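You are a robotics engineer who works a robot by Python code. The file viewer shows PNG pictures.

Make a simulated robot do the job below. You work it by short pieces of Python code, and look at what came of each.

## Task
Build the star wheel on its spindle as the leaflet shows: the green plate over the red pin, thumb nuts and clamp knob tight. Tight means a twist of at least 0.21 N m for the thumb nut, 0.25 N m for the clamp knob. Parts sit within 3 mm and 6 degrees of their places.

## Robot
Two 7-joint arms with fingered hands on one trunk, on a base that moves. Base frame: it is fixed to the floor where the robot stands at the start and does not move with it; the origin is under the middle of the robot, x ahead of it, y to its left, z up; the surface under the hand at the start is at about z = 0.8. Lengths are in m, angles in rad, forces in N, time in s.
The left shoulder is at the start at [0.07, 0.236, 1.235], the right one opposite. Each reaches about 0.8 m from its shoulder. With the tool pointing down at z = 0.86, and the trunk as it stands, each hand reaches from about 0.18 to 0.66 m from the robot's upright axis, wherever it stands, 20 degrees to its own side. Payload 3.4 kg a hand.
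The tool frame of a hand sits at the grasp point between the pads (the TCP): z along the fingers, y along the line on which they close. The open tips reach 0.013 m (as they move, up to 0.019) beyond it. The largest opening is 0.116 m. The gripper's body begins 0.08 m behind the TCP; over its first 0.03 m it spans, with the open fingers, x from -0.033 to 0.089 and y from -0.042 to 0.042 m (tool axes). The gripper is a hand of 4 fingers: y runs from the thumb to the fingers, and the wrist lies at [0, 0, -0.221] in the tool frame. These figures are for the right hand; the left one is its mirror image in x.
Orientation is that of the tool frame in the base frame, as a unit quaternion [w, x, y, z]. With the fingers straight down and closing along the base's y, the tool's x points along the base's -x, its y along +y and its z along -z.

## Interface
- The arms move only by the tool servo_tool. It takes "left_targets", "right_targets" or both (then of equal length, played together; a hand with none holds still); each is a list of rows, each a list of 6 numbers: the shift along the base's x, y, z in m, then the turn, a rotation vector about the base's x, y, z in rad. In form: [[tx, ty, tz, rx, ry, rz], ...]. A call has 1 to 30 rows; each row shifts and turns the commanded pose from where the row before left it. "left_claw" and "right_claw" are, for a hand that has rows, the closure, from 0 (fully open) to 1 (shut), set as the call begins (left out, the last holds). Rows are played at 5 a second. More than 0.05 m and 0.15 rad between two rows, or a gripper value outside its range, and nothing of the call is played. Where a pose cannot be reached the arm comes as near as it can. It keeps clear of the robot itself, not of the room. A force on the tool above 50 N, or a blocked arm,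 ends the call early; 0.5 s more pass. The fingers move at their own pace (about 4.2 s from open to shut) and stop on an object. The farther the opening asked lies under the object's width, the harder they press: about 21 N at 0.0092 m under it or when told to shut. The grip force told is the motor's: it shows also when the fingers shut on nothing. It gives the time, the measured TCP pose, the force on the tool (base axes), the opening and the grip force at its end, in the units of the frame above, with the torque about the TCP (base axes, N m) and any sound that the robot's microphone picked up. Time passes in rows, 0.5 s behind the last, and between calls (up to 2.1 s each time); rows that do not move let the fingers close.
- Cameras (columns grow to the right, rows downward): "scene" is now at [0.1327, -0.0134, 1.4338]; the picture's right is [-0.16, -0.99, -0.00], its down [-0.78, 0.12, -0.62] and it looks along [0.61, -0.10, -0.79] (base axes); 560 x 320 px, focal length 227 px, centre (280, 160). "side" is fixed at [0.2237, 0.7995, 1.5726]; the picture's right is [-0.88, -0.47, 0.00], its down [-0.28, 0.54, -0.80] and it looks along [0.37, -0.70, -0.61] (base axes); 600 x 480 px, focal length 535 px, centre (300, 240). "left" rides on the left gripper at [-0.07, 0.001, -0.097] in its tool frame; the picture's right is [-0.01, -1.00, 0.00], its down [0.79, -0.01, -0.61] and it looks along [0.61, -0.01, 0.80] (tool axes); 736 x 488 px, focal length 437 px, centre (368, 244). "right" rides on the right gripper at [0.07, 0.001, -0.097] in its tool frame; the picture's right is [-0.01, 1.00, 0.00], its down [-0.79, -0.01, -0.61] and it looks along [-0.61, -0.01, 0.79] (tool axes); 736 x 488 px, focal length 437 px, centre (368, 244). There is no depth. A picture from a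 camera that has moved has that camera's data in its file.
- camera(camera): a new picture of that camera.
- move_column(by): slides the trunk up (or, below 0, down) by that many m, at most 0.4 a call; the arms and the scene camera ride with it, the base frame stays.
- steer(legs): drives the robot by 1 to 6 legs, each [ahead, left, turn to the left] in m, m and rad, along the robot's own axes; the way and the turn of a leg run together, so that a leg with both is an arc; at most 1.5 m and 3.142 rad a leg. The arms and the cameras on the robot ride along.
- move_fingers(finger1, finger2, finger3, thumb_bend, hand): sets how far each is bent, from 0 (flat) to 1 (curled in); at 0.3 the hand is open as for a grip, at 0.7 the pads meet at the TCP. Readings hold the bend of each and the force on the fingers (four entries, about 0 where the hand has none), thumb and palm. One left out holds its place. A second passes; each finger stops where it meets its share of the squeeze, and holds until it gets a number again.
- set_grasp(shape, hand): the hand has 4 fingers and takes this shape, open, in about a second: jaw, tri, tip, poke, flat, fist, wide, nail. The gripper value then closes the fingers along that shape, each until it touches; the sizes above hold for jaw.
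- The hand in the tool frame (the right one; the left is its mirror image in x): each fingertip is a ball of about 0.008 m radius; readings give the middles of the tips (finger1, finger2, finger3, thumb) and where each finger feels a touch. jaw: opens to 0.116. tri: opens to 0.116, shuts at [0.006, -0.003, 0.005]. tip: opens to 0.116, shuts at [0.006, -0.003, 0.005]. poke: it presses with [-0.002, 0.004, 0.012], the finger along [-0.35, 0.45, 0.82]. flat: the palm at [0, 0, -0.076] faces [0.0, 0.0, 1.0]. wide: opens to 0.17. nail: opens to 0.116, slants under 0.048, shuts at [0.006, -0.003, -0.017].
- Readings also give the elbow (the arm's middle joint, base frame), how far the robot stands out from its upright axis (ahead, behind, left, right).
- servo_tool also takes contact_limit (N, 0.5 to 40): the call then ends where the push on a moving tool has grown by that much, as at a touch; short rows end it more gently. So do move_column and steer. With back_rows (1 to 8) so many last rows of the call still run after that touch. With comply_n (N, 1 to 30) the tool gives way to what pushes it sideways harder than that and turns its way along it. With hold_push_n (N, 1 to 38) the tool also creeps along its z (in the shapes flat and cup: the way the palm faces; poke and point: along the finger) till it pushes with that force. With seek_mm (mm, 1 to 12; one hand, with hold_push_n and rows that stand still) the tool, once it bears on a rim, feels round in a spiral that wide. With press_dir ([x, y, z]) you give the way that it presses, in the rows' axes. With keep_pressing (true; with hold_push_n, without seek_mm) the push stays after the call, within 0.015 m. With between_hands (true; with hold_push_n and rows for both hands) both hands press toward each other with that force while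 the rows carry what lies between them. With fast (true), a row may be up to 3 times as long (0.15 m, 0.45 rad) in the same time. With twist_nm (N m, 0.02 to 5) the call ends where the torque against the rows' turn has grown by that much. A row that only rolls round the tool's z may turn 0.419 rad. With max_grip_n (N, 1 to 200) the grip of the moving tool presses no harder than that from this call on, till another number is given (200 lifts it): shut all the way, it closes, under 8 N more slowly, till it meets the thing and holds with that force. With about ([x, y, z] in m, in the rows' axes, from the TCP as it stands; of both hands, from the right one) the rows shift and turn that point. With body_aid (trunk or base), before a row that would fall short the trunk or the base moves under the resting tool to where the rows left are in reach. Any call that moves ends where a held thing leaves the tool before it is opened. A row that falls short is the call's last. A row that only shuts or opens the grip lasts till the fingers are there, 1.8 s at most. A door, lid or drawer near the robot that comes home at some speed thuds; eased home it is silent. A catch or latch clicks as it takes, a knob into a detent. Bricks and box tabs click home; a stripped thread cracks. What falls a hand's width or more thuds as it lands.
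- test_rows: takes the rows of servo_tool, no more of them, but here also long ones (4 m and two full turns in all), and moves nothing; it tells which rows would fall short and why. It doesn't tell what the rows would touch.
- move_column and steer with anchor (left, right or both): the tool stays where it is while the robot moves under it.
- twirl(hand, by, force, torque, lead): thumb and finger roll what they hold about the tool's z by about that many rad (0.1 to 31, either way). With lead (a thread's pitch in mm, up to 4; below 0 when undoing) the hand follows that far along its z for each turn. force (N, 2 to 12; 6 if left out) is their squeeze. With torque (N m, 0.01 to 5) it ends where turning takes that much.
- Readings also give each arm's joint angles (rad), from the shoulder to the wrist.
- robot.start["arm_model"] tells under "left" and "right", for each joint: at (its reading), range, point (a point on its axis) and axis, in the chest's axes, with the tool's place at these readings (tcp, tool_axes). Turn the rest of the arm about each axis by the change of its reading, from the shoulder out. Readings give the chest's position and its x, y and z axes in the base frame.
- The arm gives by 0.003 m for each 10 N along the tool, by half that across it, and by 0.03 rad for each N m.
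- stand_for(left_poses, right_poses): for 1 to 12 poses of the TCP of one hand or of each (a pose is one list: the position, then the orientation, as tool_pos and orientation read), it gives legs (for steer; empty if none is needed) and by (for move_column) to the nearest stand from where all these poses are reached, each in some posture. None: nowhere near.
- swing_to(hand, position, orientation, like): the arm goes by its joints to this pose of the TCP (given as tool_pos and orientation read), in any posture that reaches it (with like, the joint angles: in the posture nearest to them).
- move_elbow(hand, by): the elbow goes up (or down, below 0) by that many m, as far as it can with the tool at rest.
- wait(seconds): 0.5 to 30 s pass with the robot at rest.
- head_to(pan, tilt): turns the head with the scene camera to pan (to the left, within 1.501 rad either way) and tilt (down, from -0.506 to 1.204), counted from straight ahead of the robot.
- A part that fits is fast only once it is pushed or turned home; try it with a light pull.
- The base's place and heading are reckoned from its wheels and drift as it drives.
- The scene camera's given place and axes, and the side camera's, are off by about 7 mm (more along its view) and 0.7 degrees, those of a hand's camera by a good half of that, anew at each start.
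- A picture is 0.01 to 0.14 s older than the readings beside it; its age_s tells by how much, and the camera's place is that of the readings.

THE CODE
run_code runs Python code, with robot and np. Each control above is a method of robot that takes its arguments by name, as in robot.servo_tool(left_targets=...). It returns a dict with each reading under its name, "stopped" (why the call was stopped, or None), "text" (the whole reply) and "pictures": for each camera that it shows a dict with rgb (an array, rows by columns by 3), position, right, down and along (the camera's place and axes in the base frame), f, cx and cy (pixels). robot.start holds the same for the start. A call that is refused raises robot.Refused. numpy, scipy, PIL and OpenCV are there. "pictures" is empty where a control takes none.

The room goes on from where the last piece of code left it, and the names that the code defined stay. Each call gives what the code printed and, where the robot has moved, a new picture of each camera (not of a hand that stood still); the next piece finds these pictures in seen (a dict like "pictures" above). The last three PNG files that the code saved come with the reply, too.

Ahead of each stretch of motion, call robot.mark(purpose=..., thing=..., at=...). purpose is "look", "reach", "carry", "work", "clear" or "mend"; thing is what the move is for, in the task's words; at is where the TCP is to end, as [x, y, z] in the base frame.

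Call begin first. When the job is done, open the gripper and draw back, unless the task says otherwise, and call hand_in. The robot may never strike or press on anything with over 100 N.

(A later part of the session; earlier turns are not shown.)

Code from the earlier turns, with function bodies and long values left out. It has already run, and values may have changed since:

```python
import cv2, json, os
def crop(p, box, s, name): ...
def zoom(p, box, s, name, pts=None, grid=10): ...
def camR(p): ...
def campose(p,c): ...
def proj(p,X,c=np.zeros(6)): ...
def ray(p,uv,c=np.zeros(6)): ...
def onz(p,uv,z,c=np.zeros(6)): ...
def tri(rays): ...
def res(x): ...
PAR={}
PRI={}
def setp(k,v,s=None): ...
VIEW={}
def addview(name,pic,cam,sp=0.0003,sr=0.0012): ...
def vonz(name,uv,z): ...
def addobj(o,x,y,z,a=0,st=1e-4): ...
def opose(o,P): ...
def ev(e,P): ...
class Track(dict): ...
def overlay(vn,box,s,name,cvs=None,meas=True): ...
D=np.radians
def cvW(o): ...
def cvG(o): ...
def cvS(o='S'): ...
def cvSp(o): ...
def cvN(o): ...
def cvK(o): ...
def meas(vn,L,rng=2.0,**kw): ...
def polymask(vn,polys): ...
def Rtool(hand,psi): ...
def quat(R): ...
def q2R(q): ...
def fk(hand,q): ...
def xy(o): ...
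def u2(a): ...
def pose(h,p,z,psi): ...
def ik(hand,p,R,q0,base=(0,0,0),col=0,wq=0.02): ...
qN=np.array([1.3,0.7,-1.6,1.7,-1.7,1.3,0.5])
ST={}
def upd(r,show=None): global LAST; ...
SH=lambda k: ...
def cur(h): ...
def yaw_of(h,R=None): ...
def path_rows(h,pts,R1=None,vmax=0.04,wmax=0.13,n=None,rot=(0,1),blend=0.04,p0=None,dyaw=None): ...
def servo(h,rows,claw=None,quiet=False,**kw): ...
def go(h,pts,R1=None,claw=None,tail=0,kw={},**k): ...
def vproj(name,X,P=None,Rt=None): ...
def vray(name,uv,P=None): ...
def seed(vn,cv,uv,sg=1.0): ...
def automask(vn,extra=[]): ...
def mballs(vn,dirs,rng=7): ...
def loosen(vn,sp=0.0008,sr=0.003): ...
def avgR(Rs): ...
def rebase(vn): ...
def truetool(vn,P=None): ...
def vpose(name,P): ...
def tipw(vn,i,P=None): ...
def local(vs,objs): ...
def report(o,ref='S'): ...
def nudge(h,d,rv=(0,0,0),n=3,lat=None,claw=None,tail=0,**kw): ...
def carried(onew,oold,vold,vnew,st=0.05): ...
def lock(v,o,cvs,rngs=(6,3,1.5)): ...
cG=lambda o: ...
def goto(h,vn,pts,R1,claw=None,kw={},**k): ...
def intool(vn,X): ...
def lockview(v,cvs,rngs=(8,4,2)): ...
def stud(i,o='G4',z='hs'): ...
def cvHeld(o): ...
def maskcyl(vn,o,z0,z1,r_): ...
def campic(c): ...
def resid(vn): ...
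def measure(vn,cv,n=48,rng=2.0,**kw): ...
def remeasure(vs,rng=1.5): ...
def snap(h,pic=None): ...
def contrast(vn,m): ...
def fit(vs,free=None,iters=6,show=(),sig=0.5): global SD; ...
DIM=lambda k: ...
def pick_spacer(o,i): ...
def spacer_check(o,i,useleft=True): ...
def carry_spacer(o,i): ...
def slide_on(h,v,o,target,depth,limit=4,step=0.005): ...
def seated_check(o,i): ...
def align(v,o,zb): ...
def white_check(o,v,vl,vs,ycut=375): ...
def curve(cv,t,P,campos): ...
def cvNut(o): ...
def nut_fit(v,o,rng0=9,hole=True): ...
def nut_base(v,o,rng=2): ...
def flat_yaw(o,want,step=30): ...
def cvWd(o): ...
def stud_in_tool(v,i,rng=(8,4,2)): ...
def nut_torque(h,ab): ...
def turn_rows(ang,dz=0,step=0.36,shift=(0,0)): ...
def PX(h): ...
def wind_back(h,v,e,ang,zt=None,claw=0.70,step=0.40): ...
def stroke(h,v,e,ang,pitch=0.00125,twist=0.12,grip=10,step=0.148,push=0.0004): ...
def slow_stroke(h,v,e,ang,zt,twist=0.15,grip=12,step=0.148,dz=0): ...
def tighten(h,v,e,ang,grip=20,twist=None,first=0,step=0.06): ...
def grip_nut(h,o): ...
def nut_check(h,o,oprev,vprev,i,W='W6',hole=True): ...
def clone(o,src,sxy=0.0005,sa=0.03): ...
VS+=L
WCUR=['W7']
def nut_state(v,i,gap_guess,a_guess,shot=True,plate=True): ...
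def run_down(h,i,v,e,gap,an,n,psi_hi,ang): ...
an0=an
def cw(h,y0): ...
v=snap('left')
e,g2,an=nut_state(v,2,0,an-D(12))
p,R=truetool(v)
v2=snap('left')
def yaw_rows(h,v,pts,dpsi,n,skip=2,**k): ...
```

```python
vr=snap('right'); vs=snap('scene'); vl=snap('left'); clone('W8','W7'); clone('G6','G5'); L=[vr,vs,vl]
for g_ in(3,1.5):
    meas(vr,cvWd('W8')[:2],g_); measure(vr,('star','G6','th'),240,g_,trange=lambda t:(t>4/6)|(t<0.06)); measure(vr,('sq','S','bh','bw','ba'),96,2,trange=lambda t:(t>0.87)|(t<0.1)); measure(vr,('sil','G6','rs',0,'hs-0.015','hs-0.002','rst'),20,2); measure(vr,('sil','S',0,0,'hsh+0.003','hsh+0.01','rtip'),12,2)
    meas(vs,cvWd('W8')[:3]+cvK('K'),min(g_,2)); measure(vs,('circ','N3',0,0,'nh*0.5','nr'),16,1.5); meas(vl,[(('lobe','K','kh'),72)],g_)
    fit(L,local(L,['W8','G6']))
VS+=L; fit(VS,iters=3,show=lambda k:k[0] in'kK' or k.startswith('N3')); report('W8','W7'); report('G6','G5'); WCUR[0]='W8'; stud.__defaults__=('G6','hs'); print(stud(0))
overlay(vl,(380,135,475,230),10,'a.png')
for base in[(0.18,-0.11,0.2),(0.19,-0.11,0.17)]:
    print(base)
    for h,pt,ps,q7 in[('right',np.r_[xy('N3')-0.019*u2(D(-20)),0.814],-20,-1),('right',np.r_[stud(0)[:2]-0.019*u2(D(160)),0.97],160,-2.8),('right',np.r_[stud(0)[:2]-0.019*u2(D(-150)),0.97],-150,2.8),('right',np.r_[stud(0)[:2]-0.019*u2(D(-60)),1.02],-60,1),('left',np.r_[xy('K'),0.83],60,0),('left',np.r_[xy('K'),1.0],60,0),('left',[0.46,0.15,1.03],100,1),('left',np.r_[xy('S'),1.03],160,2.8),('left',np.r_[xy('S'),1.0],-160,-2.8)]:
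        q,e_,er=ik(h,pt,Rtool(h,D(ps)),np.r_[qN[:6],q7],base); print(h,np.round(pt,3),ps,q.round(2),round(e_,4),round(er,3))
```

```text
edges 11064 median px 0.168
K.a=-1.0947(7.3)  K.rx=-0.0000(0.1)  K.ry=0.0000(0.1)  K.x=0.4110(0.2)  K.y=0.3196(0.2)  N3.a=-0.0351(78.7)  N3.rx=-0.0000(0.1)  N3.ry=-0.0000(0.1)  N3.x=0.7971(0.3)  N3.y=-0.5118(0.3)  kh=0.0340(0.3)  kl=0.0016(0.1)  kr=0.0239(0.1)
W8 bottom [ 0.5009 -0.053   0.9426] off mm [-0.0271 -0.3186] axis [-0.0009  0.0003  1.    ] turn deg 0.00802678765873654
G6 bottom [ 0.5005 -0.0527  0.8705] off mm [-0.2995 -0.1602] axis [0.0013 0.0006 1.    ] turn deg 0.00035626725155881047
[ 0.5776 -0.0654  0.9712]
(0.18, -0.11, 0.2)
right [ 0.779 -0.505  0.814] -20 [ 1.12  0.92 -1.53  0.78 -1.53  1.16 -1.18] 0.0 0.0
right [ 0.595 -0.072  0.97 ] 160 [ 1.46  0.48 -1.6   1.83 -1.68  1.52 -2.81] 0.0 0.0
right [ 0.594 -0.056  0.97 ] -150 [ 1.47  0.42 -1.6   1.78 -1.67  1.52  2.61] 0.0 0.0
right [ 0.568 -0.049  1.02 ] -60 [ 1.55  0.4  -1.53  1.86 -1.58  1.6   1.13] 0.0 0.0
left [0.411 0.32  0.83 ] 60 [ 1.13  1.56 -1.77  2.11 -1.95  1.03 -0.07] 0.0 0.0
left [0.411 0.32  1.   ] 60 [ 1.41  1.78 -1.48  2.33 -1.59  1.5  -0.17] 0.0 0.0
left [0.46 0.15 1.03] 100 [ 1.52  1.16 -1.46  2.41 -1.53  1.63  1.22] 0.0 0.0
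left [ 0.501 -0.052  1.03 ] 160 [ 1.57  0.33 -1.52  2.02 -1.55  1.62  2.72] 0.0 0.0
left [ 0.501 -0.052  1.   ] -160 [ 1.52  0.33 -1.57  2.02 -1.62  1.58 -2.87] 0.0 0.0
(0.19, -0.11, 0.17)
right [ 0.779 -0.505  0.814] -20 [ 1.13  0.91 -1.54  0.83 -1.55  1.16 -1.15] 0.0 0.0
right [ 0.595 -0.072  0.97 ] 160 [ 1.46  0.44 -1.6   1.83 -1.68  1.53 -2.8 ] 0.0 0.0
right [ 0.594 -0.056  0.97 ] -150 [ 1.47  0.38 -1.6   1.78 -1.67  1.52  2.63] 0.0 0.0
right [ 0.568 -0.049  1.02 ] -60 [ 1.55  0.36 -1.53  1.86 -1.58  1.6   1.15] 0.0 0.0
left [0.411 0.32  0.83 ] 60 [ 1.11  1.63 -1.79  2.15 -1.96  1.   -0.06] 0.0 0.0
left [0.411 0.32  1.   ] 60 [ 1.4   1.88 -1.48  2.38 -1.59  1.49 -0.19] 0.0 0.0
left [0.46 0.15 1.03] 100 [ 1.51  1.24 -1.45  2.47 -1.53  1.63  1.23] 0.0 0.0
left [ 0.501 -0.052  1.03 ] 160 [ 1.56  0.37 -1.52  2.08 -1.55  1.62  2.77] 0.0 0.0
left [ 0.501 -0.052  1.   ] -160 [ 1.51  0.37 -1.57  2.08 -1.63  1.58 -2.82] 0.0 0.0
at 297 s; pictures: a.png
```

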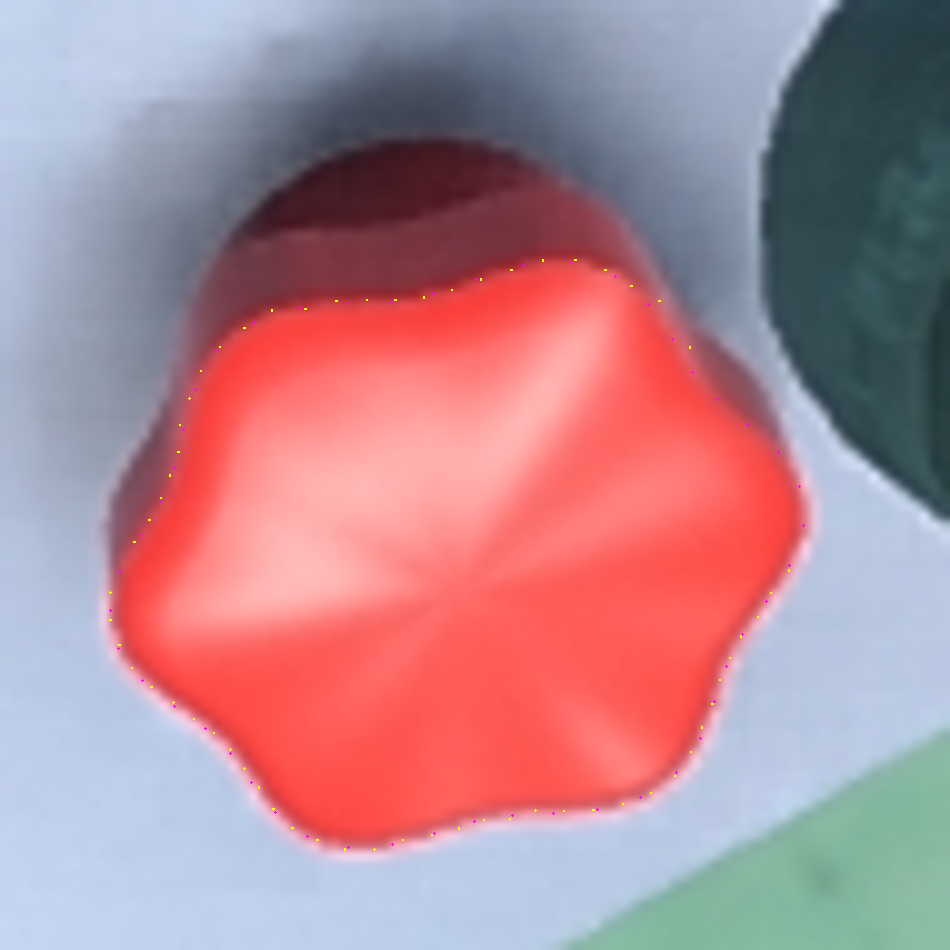

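```python
robot.mark(purpose='reach',thing='thumb nut',at=[0.779,-0.505,0.815])
r=upd(robot.steer(legs=[[0.004,-0.052,0.2]]),'right'); print(ST['robot x, y, heading'],ST['chest position'],ST['left_tool_pos'])
OLD=list(VS)
for k,s_ in [('f1x',0.003),('f1y',0.003),('f1a',0.006)]: setp(k,0,s_)
vr=snap('right'); vs=snap('scene'); vl=snap('left'); L=[vr,vs,vl]
for x in L: VIEW[x]['frame']='f1'
for g_ in(7,4,2,1.5):
    meas(vr,cvWd('W8')[:3],g_); meas(vs,cvWd('W8')[:3]+cvK('K'),min(g_,3)); measure(vs,('circ','N3',0,0,'nh*0.5','nr'),16,2); meas(vl,[(('lobe','K','kh'),72)],g_)
    fit(L,lambda k:k.startswith('f1') or local(L,[])(k))
print([PAR['f1'+k] for k in 'xya'],[[round(PAR[f'{x}_{i}']*1000,1) for i in range(6)] for x in L]); overlay(vr,(0,0,736,488),2,'a.png')
```

```text
t 298.0 stop: None | pos [0.7156, -0.2857, 1.0618] q [0.0, 0.906, -0.424, -0.001] F [-0.1, 0.7, -0.7] T [-0.02, 0.01, -0.03] w 0.0499 g 0.1 ff [0.0, 0.1, 0.0, 0.0, 0.1, 0.0] q [1.532, 1.018, -1.379, 1.717, -1.567, 1.73, 0.208]
[0.1805, -0.1131, 0.206] [0.183, -0.1077, 1.2359] [0.4428, 0.2909, 1.0194]
[-0.00022848337366555488, -0.00024161808652777925, -0.0011744240155605397] [[0.2, -0.6, -0.3, 0.3, 0.5, -0.5], [-0.1, -0.2, 1.0, -0.1, -0.0, 1.1], [-0.5, 0.5, -0.1, 0.6, 0.7, -0.0]]
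at 298 s; pictures: scene, right, left, side, a.png
```

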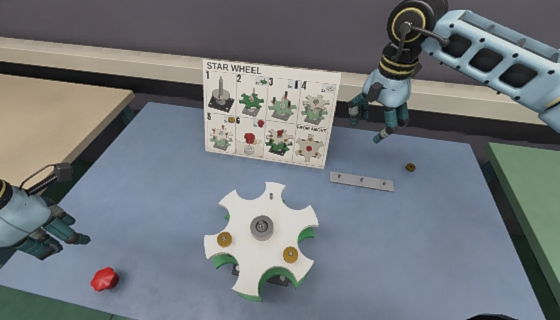

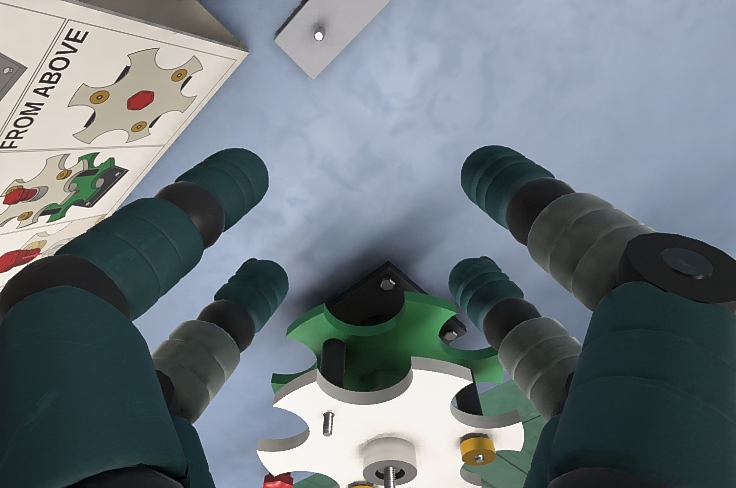

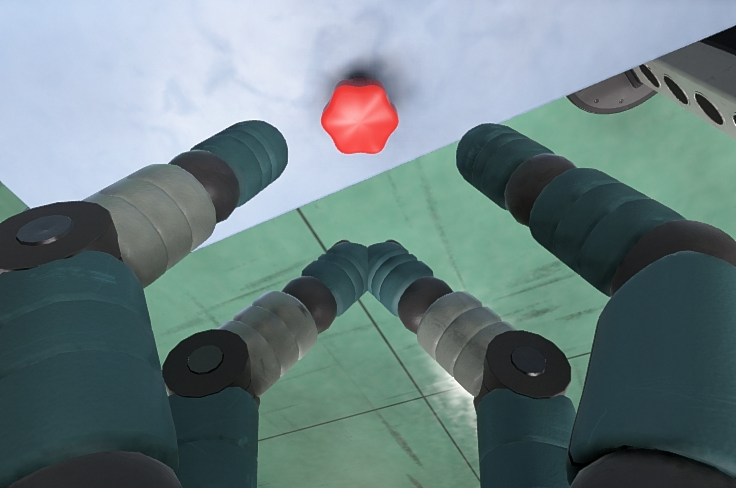

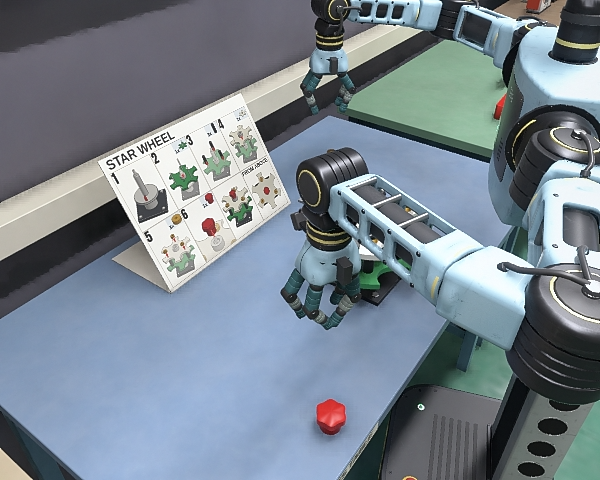

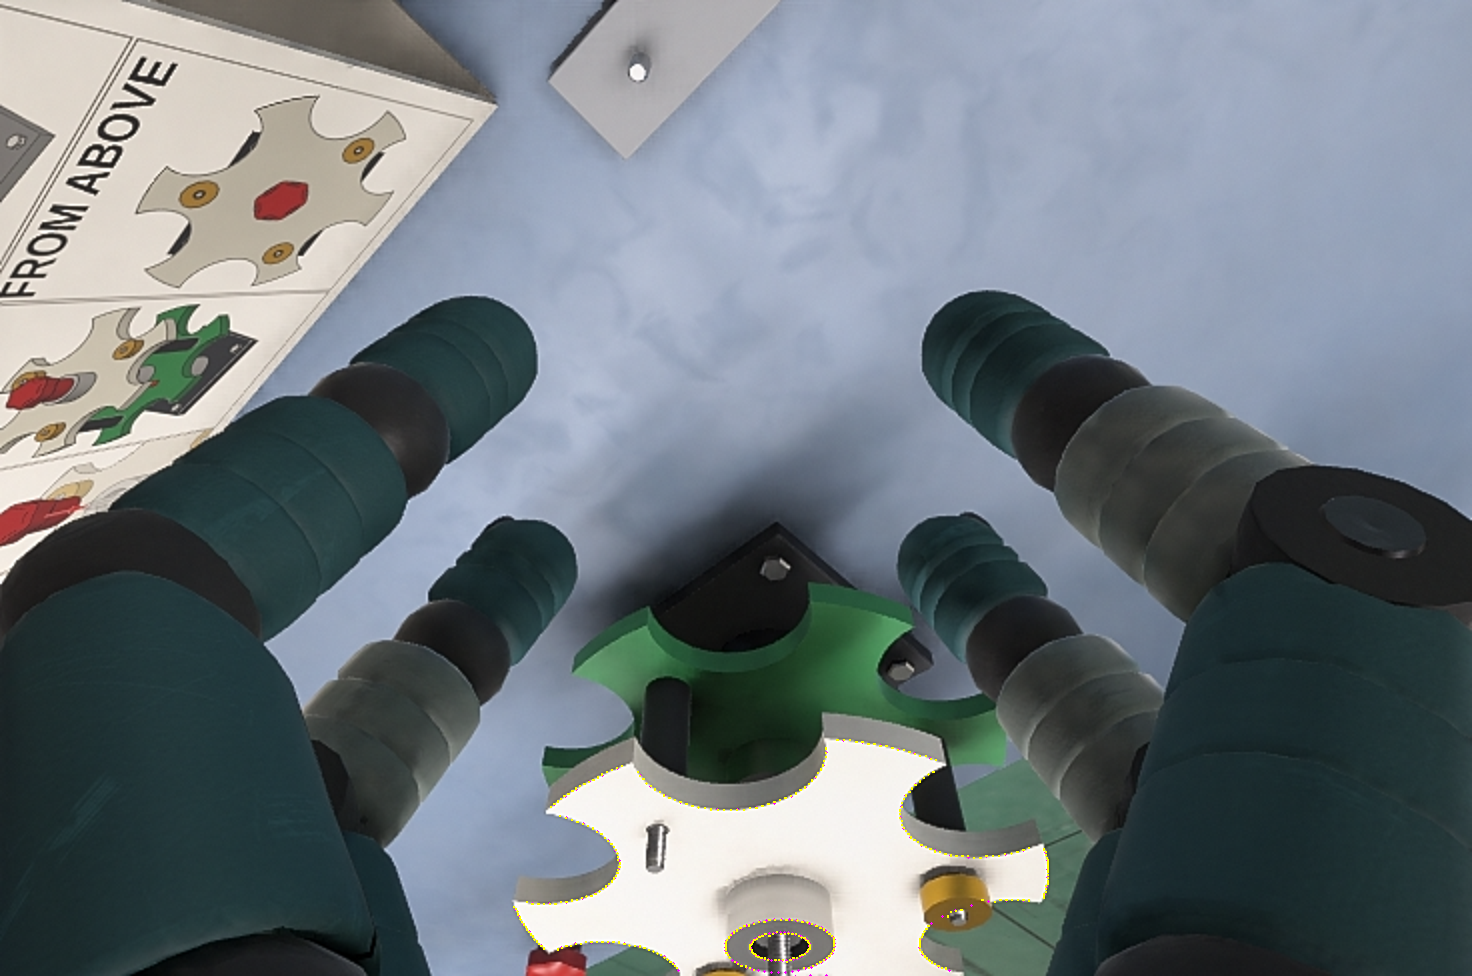

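```python
VS+=L
_snap0=snap
def snap(h,pic=None):
    vn=_snap0(h,pic)
    if h!='side':
        VIEW[vn]['frame']='f1'
    return vn
def automask(vn,extra=[]):
    V=VIEW[vn]; p,R=truetool(vn); m=np.zeros(V['img'].shape[:2],np.uint8); Rc_,tc=vpose(vn,PAR)
    for tp in V['tips']:
        sg=np.sign(tp[1]); kn=np.array([np.sign(tp[0])*0.019,sg*(0.042+0.33*abs(tp[1])),-0.043]); bs=np.array([kn[0],sg*0.03,-0.085])
        for a,b,r0,r1 in[(tp,kn,0.0095,0.0135),(kn,bs,0.0135,0.014)]:
            for t in np.linspace(0,1,25):
                w=p+R@(a+(b-a)*t); dz=(w-tc)@Rc_[:,2]
                if dz>0.015:
                    q=vproj(vn,w)[0]; cv2.circle(m,(int(q[0]),int(q[1])),int(V['p']['f']*(r0+(r1-r0)*t)/dz*1.08),1,-1)
    for pl in extra: cv2.fillPoly(m,[np.array(pl,np.int32)],1)
    V['mask']=m>0
psiN=D(10); RN=Rtool('right',psiN); a=xy('N3')-0.019*u2(psiN); p,R=truetool(vr)
rows=path_rows('right',[[*a,0.94],[*a,0.855]],RN@R.T@cur('right')[1],p0=p,blend=0.06,rot=(0,0.9))
print(len(rows),robot.test_rows(right_targets=rows+[[0,0,-0.04,0,0,0]])['text'].split('\n')[0])
r=servo('right',rows,0.64)
v=snap('right'); nut_fit(v,'N3'); print(xy('N3'),np.degrees(PAR['N3.a']),truetool(v)[0]); overlay(v,(290,40,440,190),6,'a.png')
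```

```text
12 every row is in reach
t 300.9 stop: None | pos [0.7784, -0.5168, 0.8536] q [-0.001, 0.996, 0.086, -0.002] F [0.6, 0.9, -0.5] T [0.0, -0.01, 0.02] w 0.0406 g 0.1 ff [0.0, 0.1, 0.0, 0.1, 0.0, 0.0] q [1.147, 1.049, -1.447, 0.942, -1.595, 1.251, -1.653]
  >> ["right joints allow a turn about the tool's z of: [4.538, -1.222]"]
[ 0.7961 -0.5099] 19.519696480889394 [ 0.778  -0.5178  0.8541]
at 301 s; pictures: scene, right, side, a.png
```

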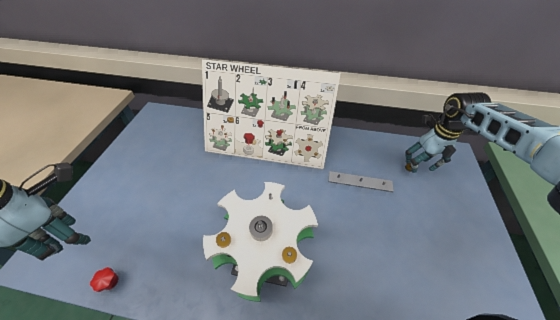

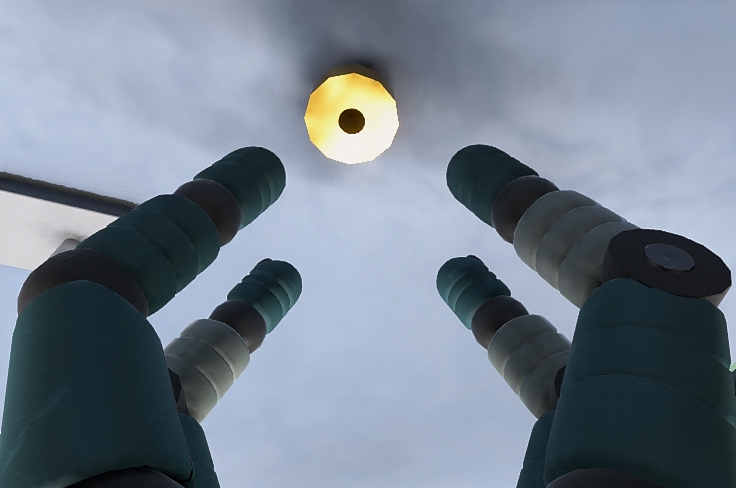

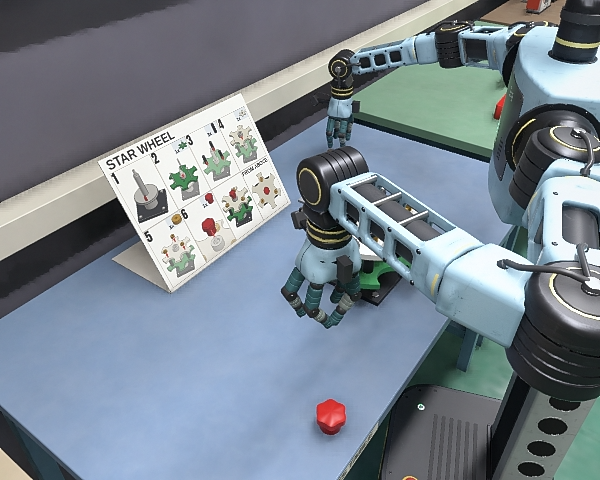

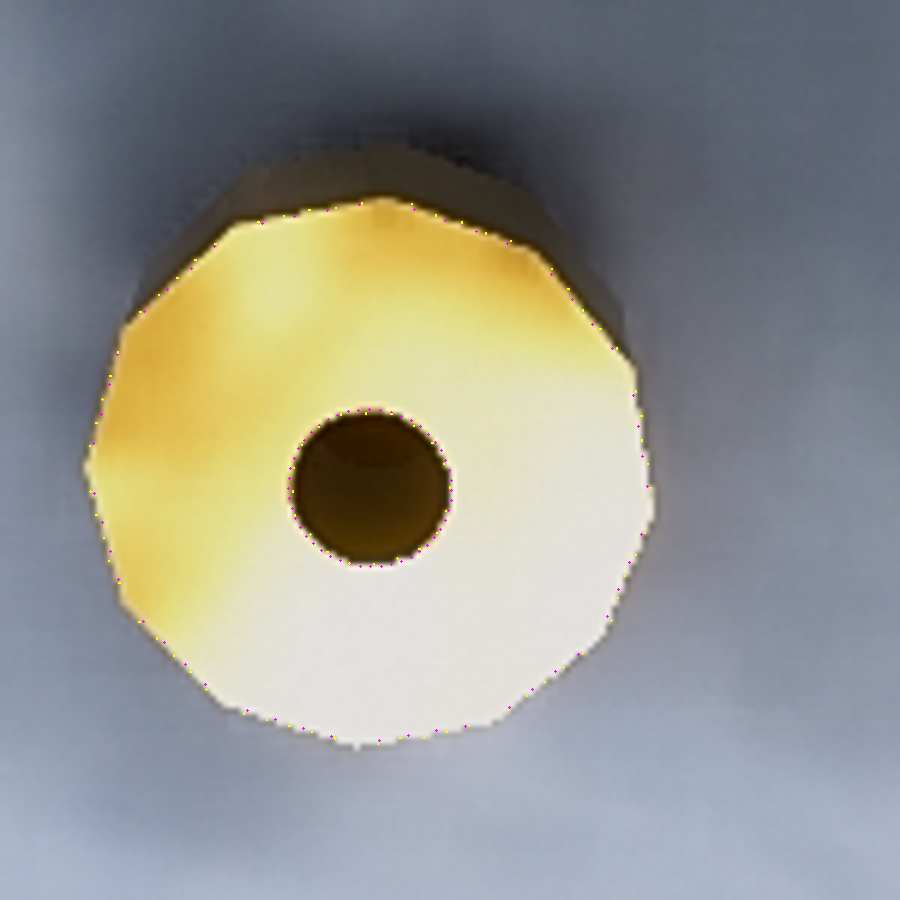

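```python
setp('nh',0.0131,0.00005); setp('nf',0.01449,0.00005); setp('ni',0.0043,0.00005)
def nut_base(v,o,rng=2):
    cam=vpose(v,PAR)[1]; R_,T=opose(o,PAR); d=R_.T@(cam-T); an=np.arctan2(d[1],d[0])
    measure(v,('poly',o,0.002),72,rng,trange=lambda t:np.cos(np.floor(t*12)*np.pi/6-an)>0.6)
lock(v,'N3',cvNut('N3'),(4,1.5)); psiN=flat_yaw('N3',D(12)); RN=Rtool('right',psiN); a=xy('N3')-0.019*u2(psiN); print(xy('N3'),np.degrees(psiN))
r=goto('right',v,[[*a,0.835],[*a,PAR['tz']+0.0142]],RN,vmax=0.014,rot=(0,0.7))
v,eN=grip_nut('right','N3'); resid(v)
```

```text
[ 0.7968 -0.5098] 19.476156018508572
t 302.1 stop: None | pos [0.7784, -0.516, 0.8142] q [-0.002, 0.985, 0.17, -0.001] F [-0.5, 0.2, -0.3] T [0.02, 0.0, 0.0] w 0.0406 g 0.1 ff [0.0, 0.0, 0.0, 0.1, 0.1, 0.0] q [1.08, 0.965, -1.447, 0.817, -1.576, 1.175, -1.874]
  >> ["right joints allow a turn about the tool's z of: [4.887, -1.047]"]
[0.0192 0.0007 0.0053] [ 0.7785 -0.5157  0.8149] [ 0.0012  0.0035 -1.    ]
t 305.2 stop: None | pos [0.7787, -0.5164, 0.8141] q [-0.002, 0.985, 0.17, -0.001] F [0.0, 0.1, -0.8] T [-0.01, 0.02, 0.0] w 0.0142 g 10.3 ff [10.1, 0.1, 0.1, 0.1, 10.1, 0.1] q [1.08, 0.963, -1.447, 0.813, -1.576, 1.175, -1.876]
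  >> ['left_mean force: [-0.39, -0.14, 0.15]', 'right_mean force: [-0.11, 0.1, 0.22]', "right joints allow a turn about the tool's z of: [4.887, -1.047]"]
[[0.0193, 0.0202, 0.0052], [-0.0186, 0.0055, 0.004], [-0.0182, -0.0061, 0.0044], [0.0186, -0.0168, 0.0043]]
[ 0.7964 -0.5122  0.8012] [0.0182 0.0022 0.0139] [ 0.0369 -0.0188  0.9991]
   ('poly', 'N3a') () 34 mean -0.12 med abs 0.17
   ('circ', 'N3a') ('nh', 'ni') 20 mean 0.14 med abs 0.16
   ('poly', 'N3a') () 16 mean 0.01 med abs 0.15
at 305 s; pictures: scene, right, side
```

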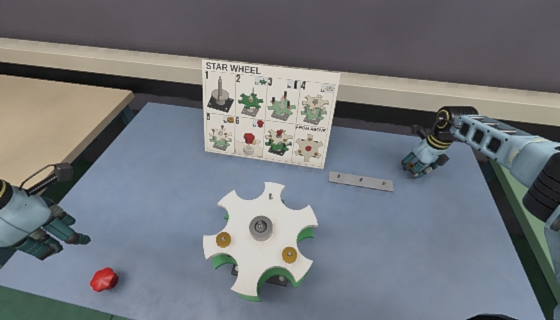

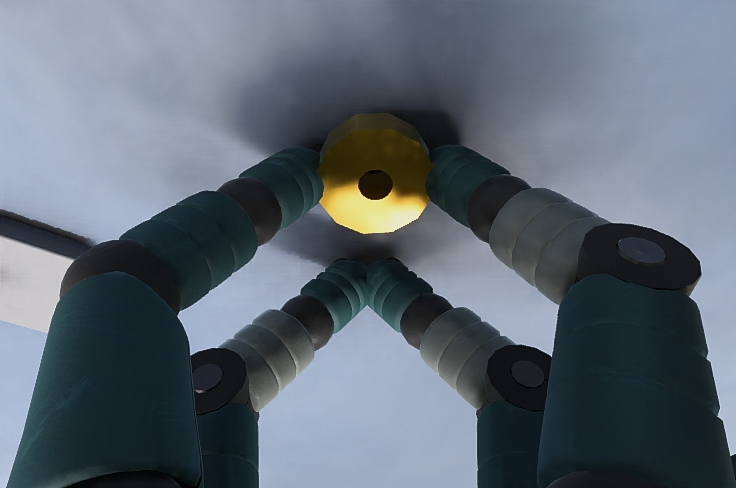

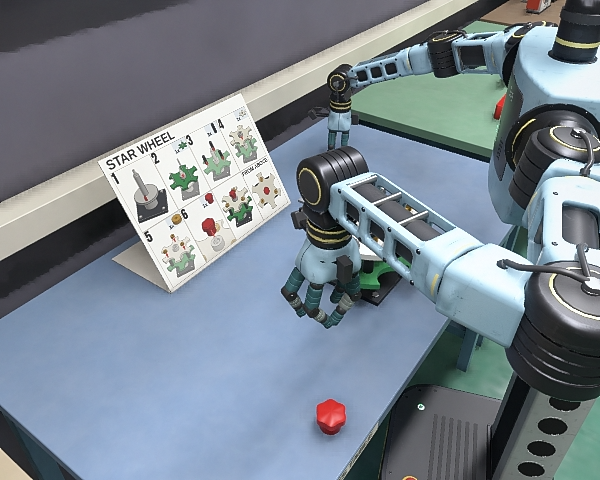

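```python
eN=np.array([0.0189,0.0023,0.0134]); p,R=truetool(v); RN=Rtool('right',D(162)); b=stud(0)-RN@eN
robot.mark(purpose='carry',thing='thumb nut',at=[b[0],b[1],0.974])
rows=yaw_rows('right',v,[[p[0],p[1],0.90],[0.68,-0.27,1.02],[b[0],b[1],1.02],[b[0],b[1],b[2]+0.004]],D(162)-yaw_of('right',R),22,skip=2,blend=[0.04,0.08,0.016])
print(np.abs(rows).max(0),robot.test_rows(right_targets=rows.tolist())['text'].split('\n')[0])
r=servo('right',rows)
vo=v; v=snap('right'); p,R=truetool(v); addobj('N3b',*(p+R@eN),PAR['N3a.a']+yaw_of('right',R)-yaw_of('right',truetool(vo)[1]),st=0.004); PRI['N3b.z']=(PAR['N3b.z'],0.0003)
lock(v,'N3b',cvNut('N3b'),(6,3,1.5)); maskcyl(v,'N3b',0,0.013,0.0165); lockview(v,[(('star','W8','th'),720)],(8,5,3,1.5)); lock(v,'N3b',[],(1,)); fit([v],local([v],['N3b']))
R_,T=opose('N3b',PAR); print('nut foot vs stud tip mm',(T-stud(0))*1000,R_[:,2],intool(v,T),truetool(v)[0],p,truetool(v)[1][:,2]); resid(v); overlay(v,(0,0,736,400),2,'a.png',cvs=list(VIEW[v]['meas'])+[('star','G6','th')])
```

```text
[0.0133 0.0316 0.0232 0.0026 0.0005 0.1315] every row is in reach
t 310.8 stop: None | pos [0.5976, -0.0723, 0.9895] q [0.001, 0.154, 0.988, -0.001] F [-0.9, 0.7, -0.6] T [-0.04, 0.02, 0.01] w 0.0143 g 9.6 ff [9.7, 0.1, 0.0, 0.1, 9.5, 0.0] q [1.452, 0.494, -1.518, 1.864, -1.677, 1.597, -2.831]
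  >> ["right joints allow a turn about the tool's z of: [5.934, -0.175]"]
nut foot vs stud tip mm [ 2.6075 -1.017   5.8249] [-0.0019  0.0042  1.    ] [0.019  0.0021 0.0132] [ 0.5976 -0.0742  0.9902] [ 0.5971 -0.0731  0.99  ] [ 0.0018 -0.0015 -1.    ]
   ('poly', 'N3b') () 35 mean 0.05 med abs 0.26
   ('circ', 'N3b') ('nh', 'ni') 18 mean 0.16 med abs 0.23
   ('star', 'W8') () 170 mean -0.09 med abs 0.16
at 311 s; pictures: scene, right, side, a.png
```

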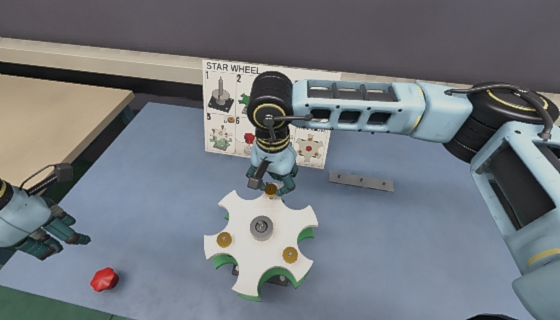

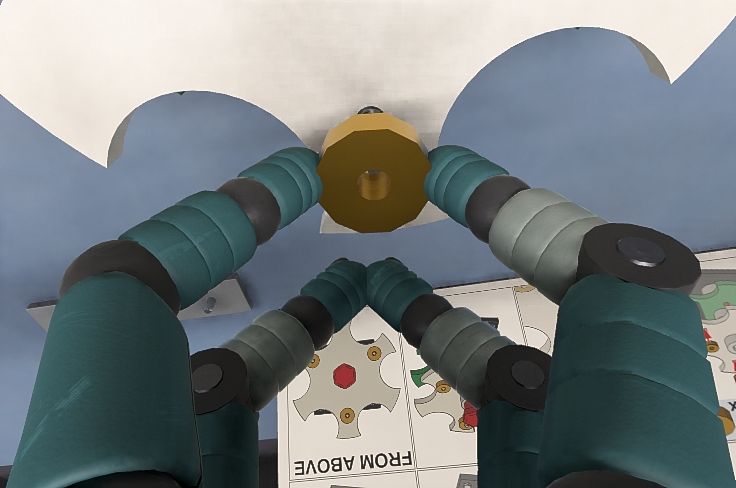

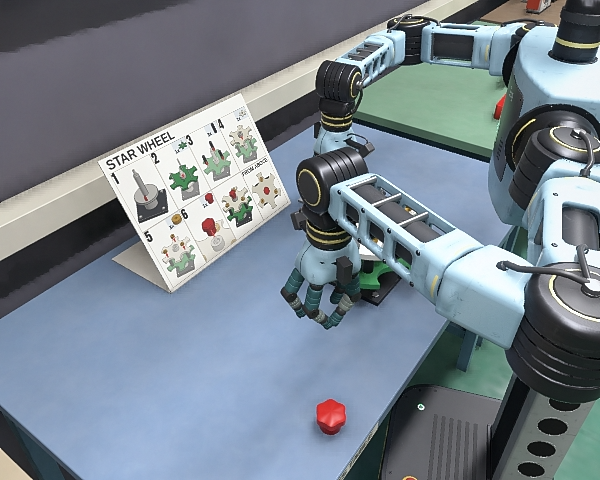

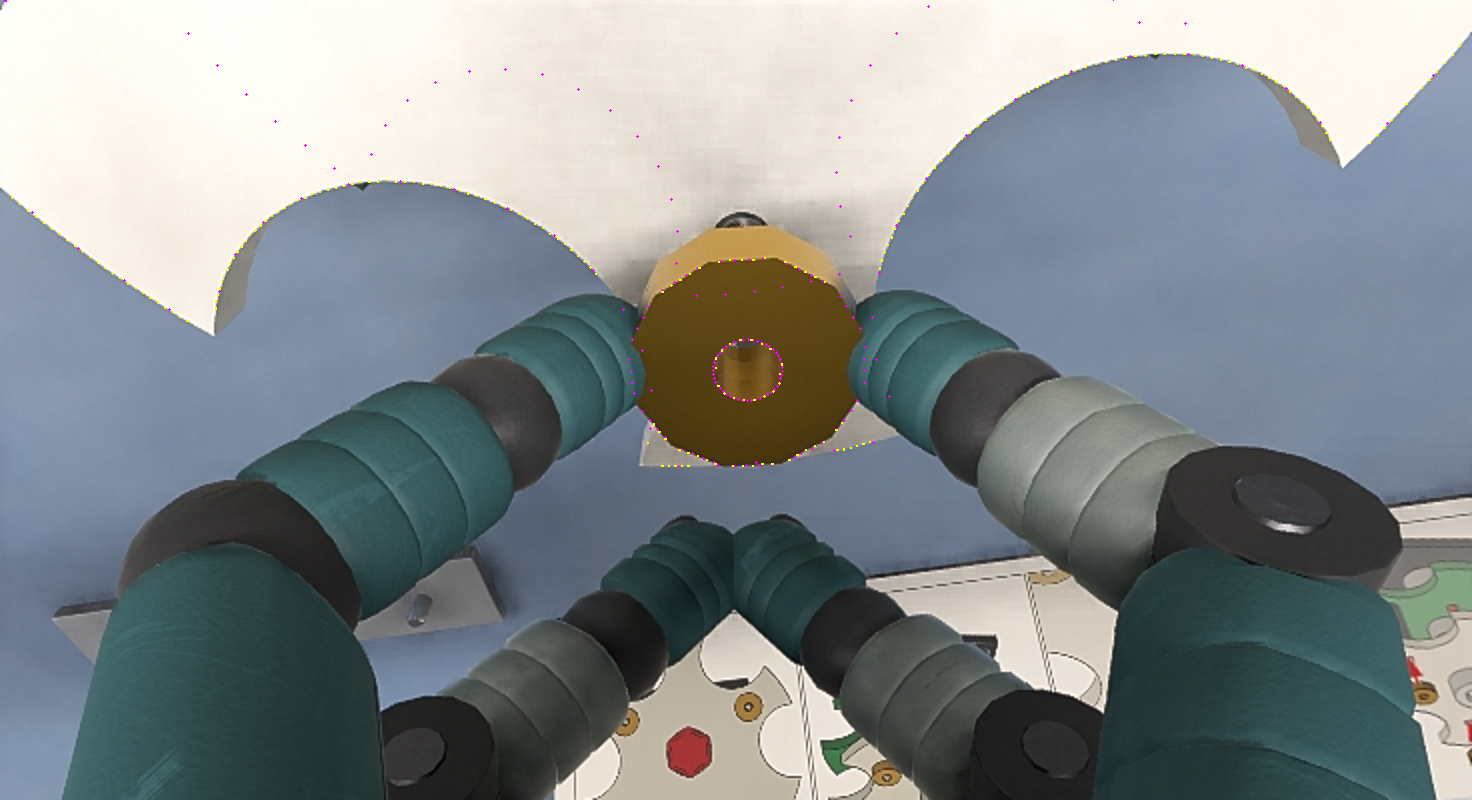

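```python
rows=[[-0.0024,0.0009,-0.003,0,0,0]]+[[0,0,-0.0015,0,0,0]]*12
r=servo('right',rows,contact_limit=2.5)
v=snap('right'); e,gap,an=nut_state(v,0,0.0052,PAR['N3b.a']); an0=an
```

```text
t 313.9 stop: stopped in row 13 (right hand): the force on the tool changed by as much as was asked; the commanded pose now lies on the row's line, as far along as the tool got | pos [0.5954, -0.0704, 0.9732] q [0.0, 0.154, 0.988, 0.0] F [0.3, -0.2, 0.0] T [-0.03, -0.01, -0.05] w 0.0144 g 10.0 ff [9.8, 0.0, 0.1, 0.1, 9.9, 0.1] q [1.426, 0.487, -1.543, 1.861, -1.709, 1.571, -2.826]
  >> ["right joints allow a turn about the tool's z of: [5.934, -0.175]", "stopped in row 13 (right hand): the force on the tool changed by as much as was asked; the commanded pose now lies on the row's line, as far along as the tool got"]
stud tip in tool [0.0187 0.001  0.0023] left mm 5.47 nut angle 164.6 hand 162.1 tool z 0.9734 [-0.0007 -0.0011 -1.    ] axis off [ 0.352  -0.6924]
at 314 s; pictures: scene, right, side, b.png
```

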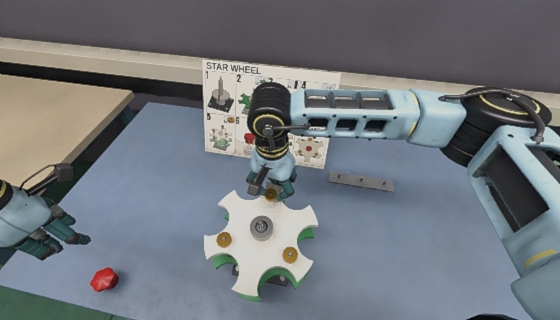

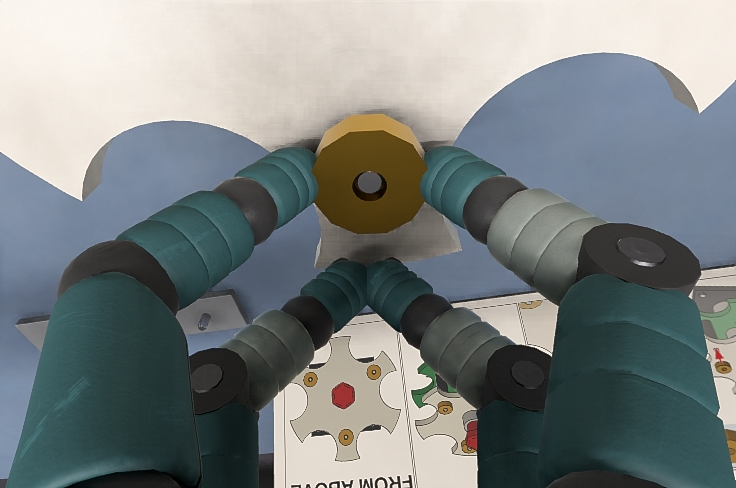

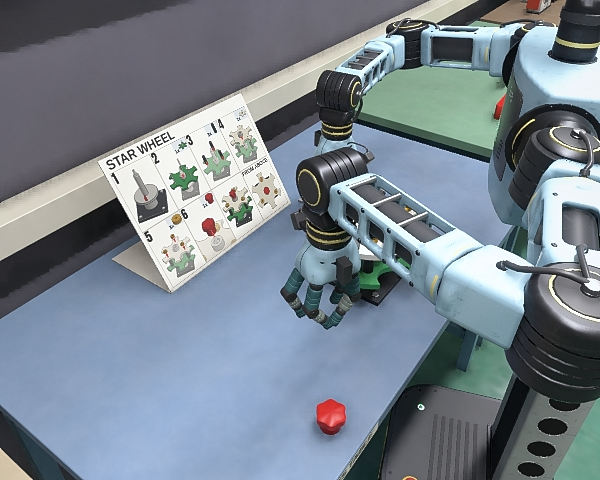

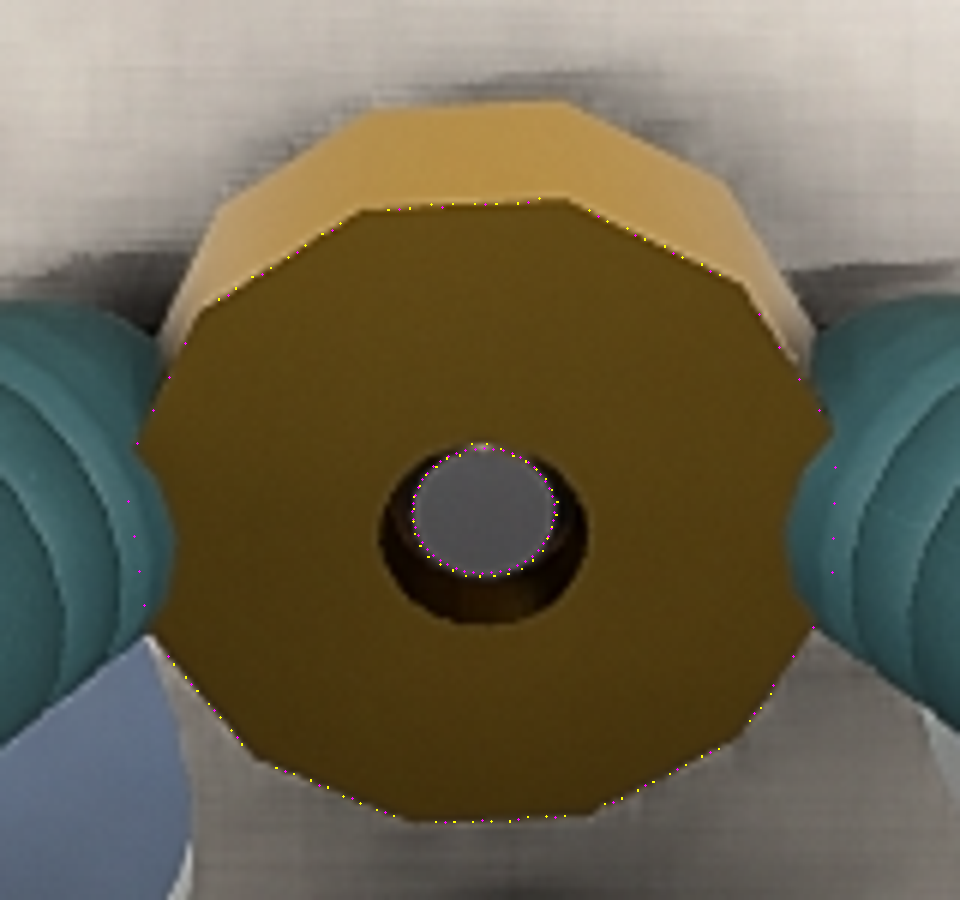

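```python
import inspect
h='right'
v=snap(h); e,g2,an=nut_state(v,0,gap,an)
print(cur(h)[0], np.degrees(yaw_of(h)), ST['right_ft_force'], ST['right_ft_torque'])
print({k:ST[k] for k in ST if k.startswith('right') and k not in('right_ft_force',)})
from PIL import Image
Image.fromarray(VIEW[v]['rgb']).save('a.png') if 'rgb' in VIEW[v] else print(VIEW[v].keys())
```

```text
stud tip in tool [0.0187 0.001  0.0023] left mm 5.47 nut angle 164.5 hand 162.1 tool z 0.9734 [-0.0007 -0.0011 -1.    ] axis off [ 0.3543 -0.6941]
[ 0.5954 -0.0704  0.9732] 162.281141361943 [0.3, -0.2, 0.0] [-0.03, -0.01, -0.05]
{'right_tool_pos': [0.5954, -0.0704, 0.9732], 'right_orientation': [0.0, 0.154, 0.988, 0.0], 'right_ft_torque': [-0.03, -0.01, -0.05], 'right_gripper_width': 0.0144, 'right_grasp_force': 10.0, 'right_shape': 'tri', 'right_bend': [0.62, 0.71, 0.71, 0.63], 'right_finger forces': [9.8, 0.0, 0.1, 0.1, 9.9, 0.1], 'right_fingertips': [[0.0186, 0.0192, 0.0044], [-0.0186, 0.0055, 0.004], [-0.0182, -0.0061, 0.0044], [0.0193, -0.0188, 0.0047]], 'right_joint angles': [1.426, 0.487, -1.543, 1.861, -1.709, 1.571, -2.826], 'right_elbow': [0.5648, -0.3767, 1.1974], 'right_mean force': [-0.11, 0.1, 0.22], "right joints allow a turn about the tool's z of": [5.934, -0.175], 'right_touch': [[0.0187, 0.0154, 0.0039], None, None, [0.0178, -0.0126, 0.0047]]}
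dict_keys(['p', 'cam', 'img', 'R', 'meas', 'pts', 'mask', 'tool', 'tips', 'raw', 'frame'])
at 314 s; pictures: b.png
```

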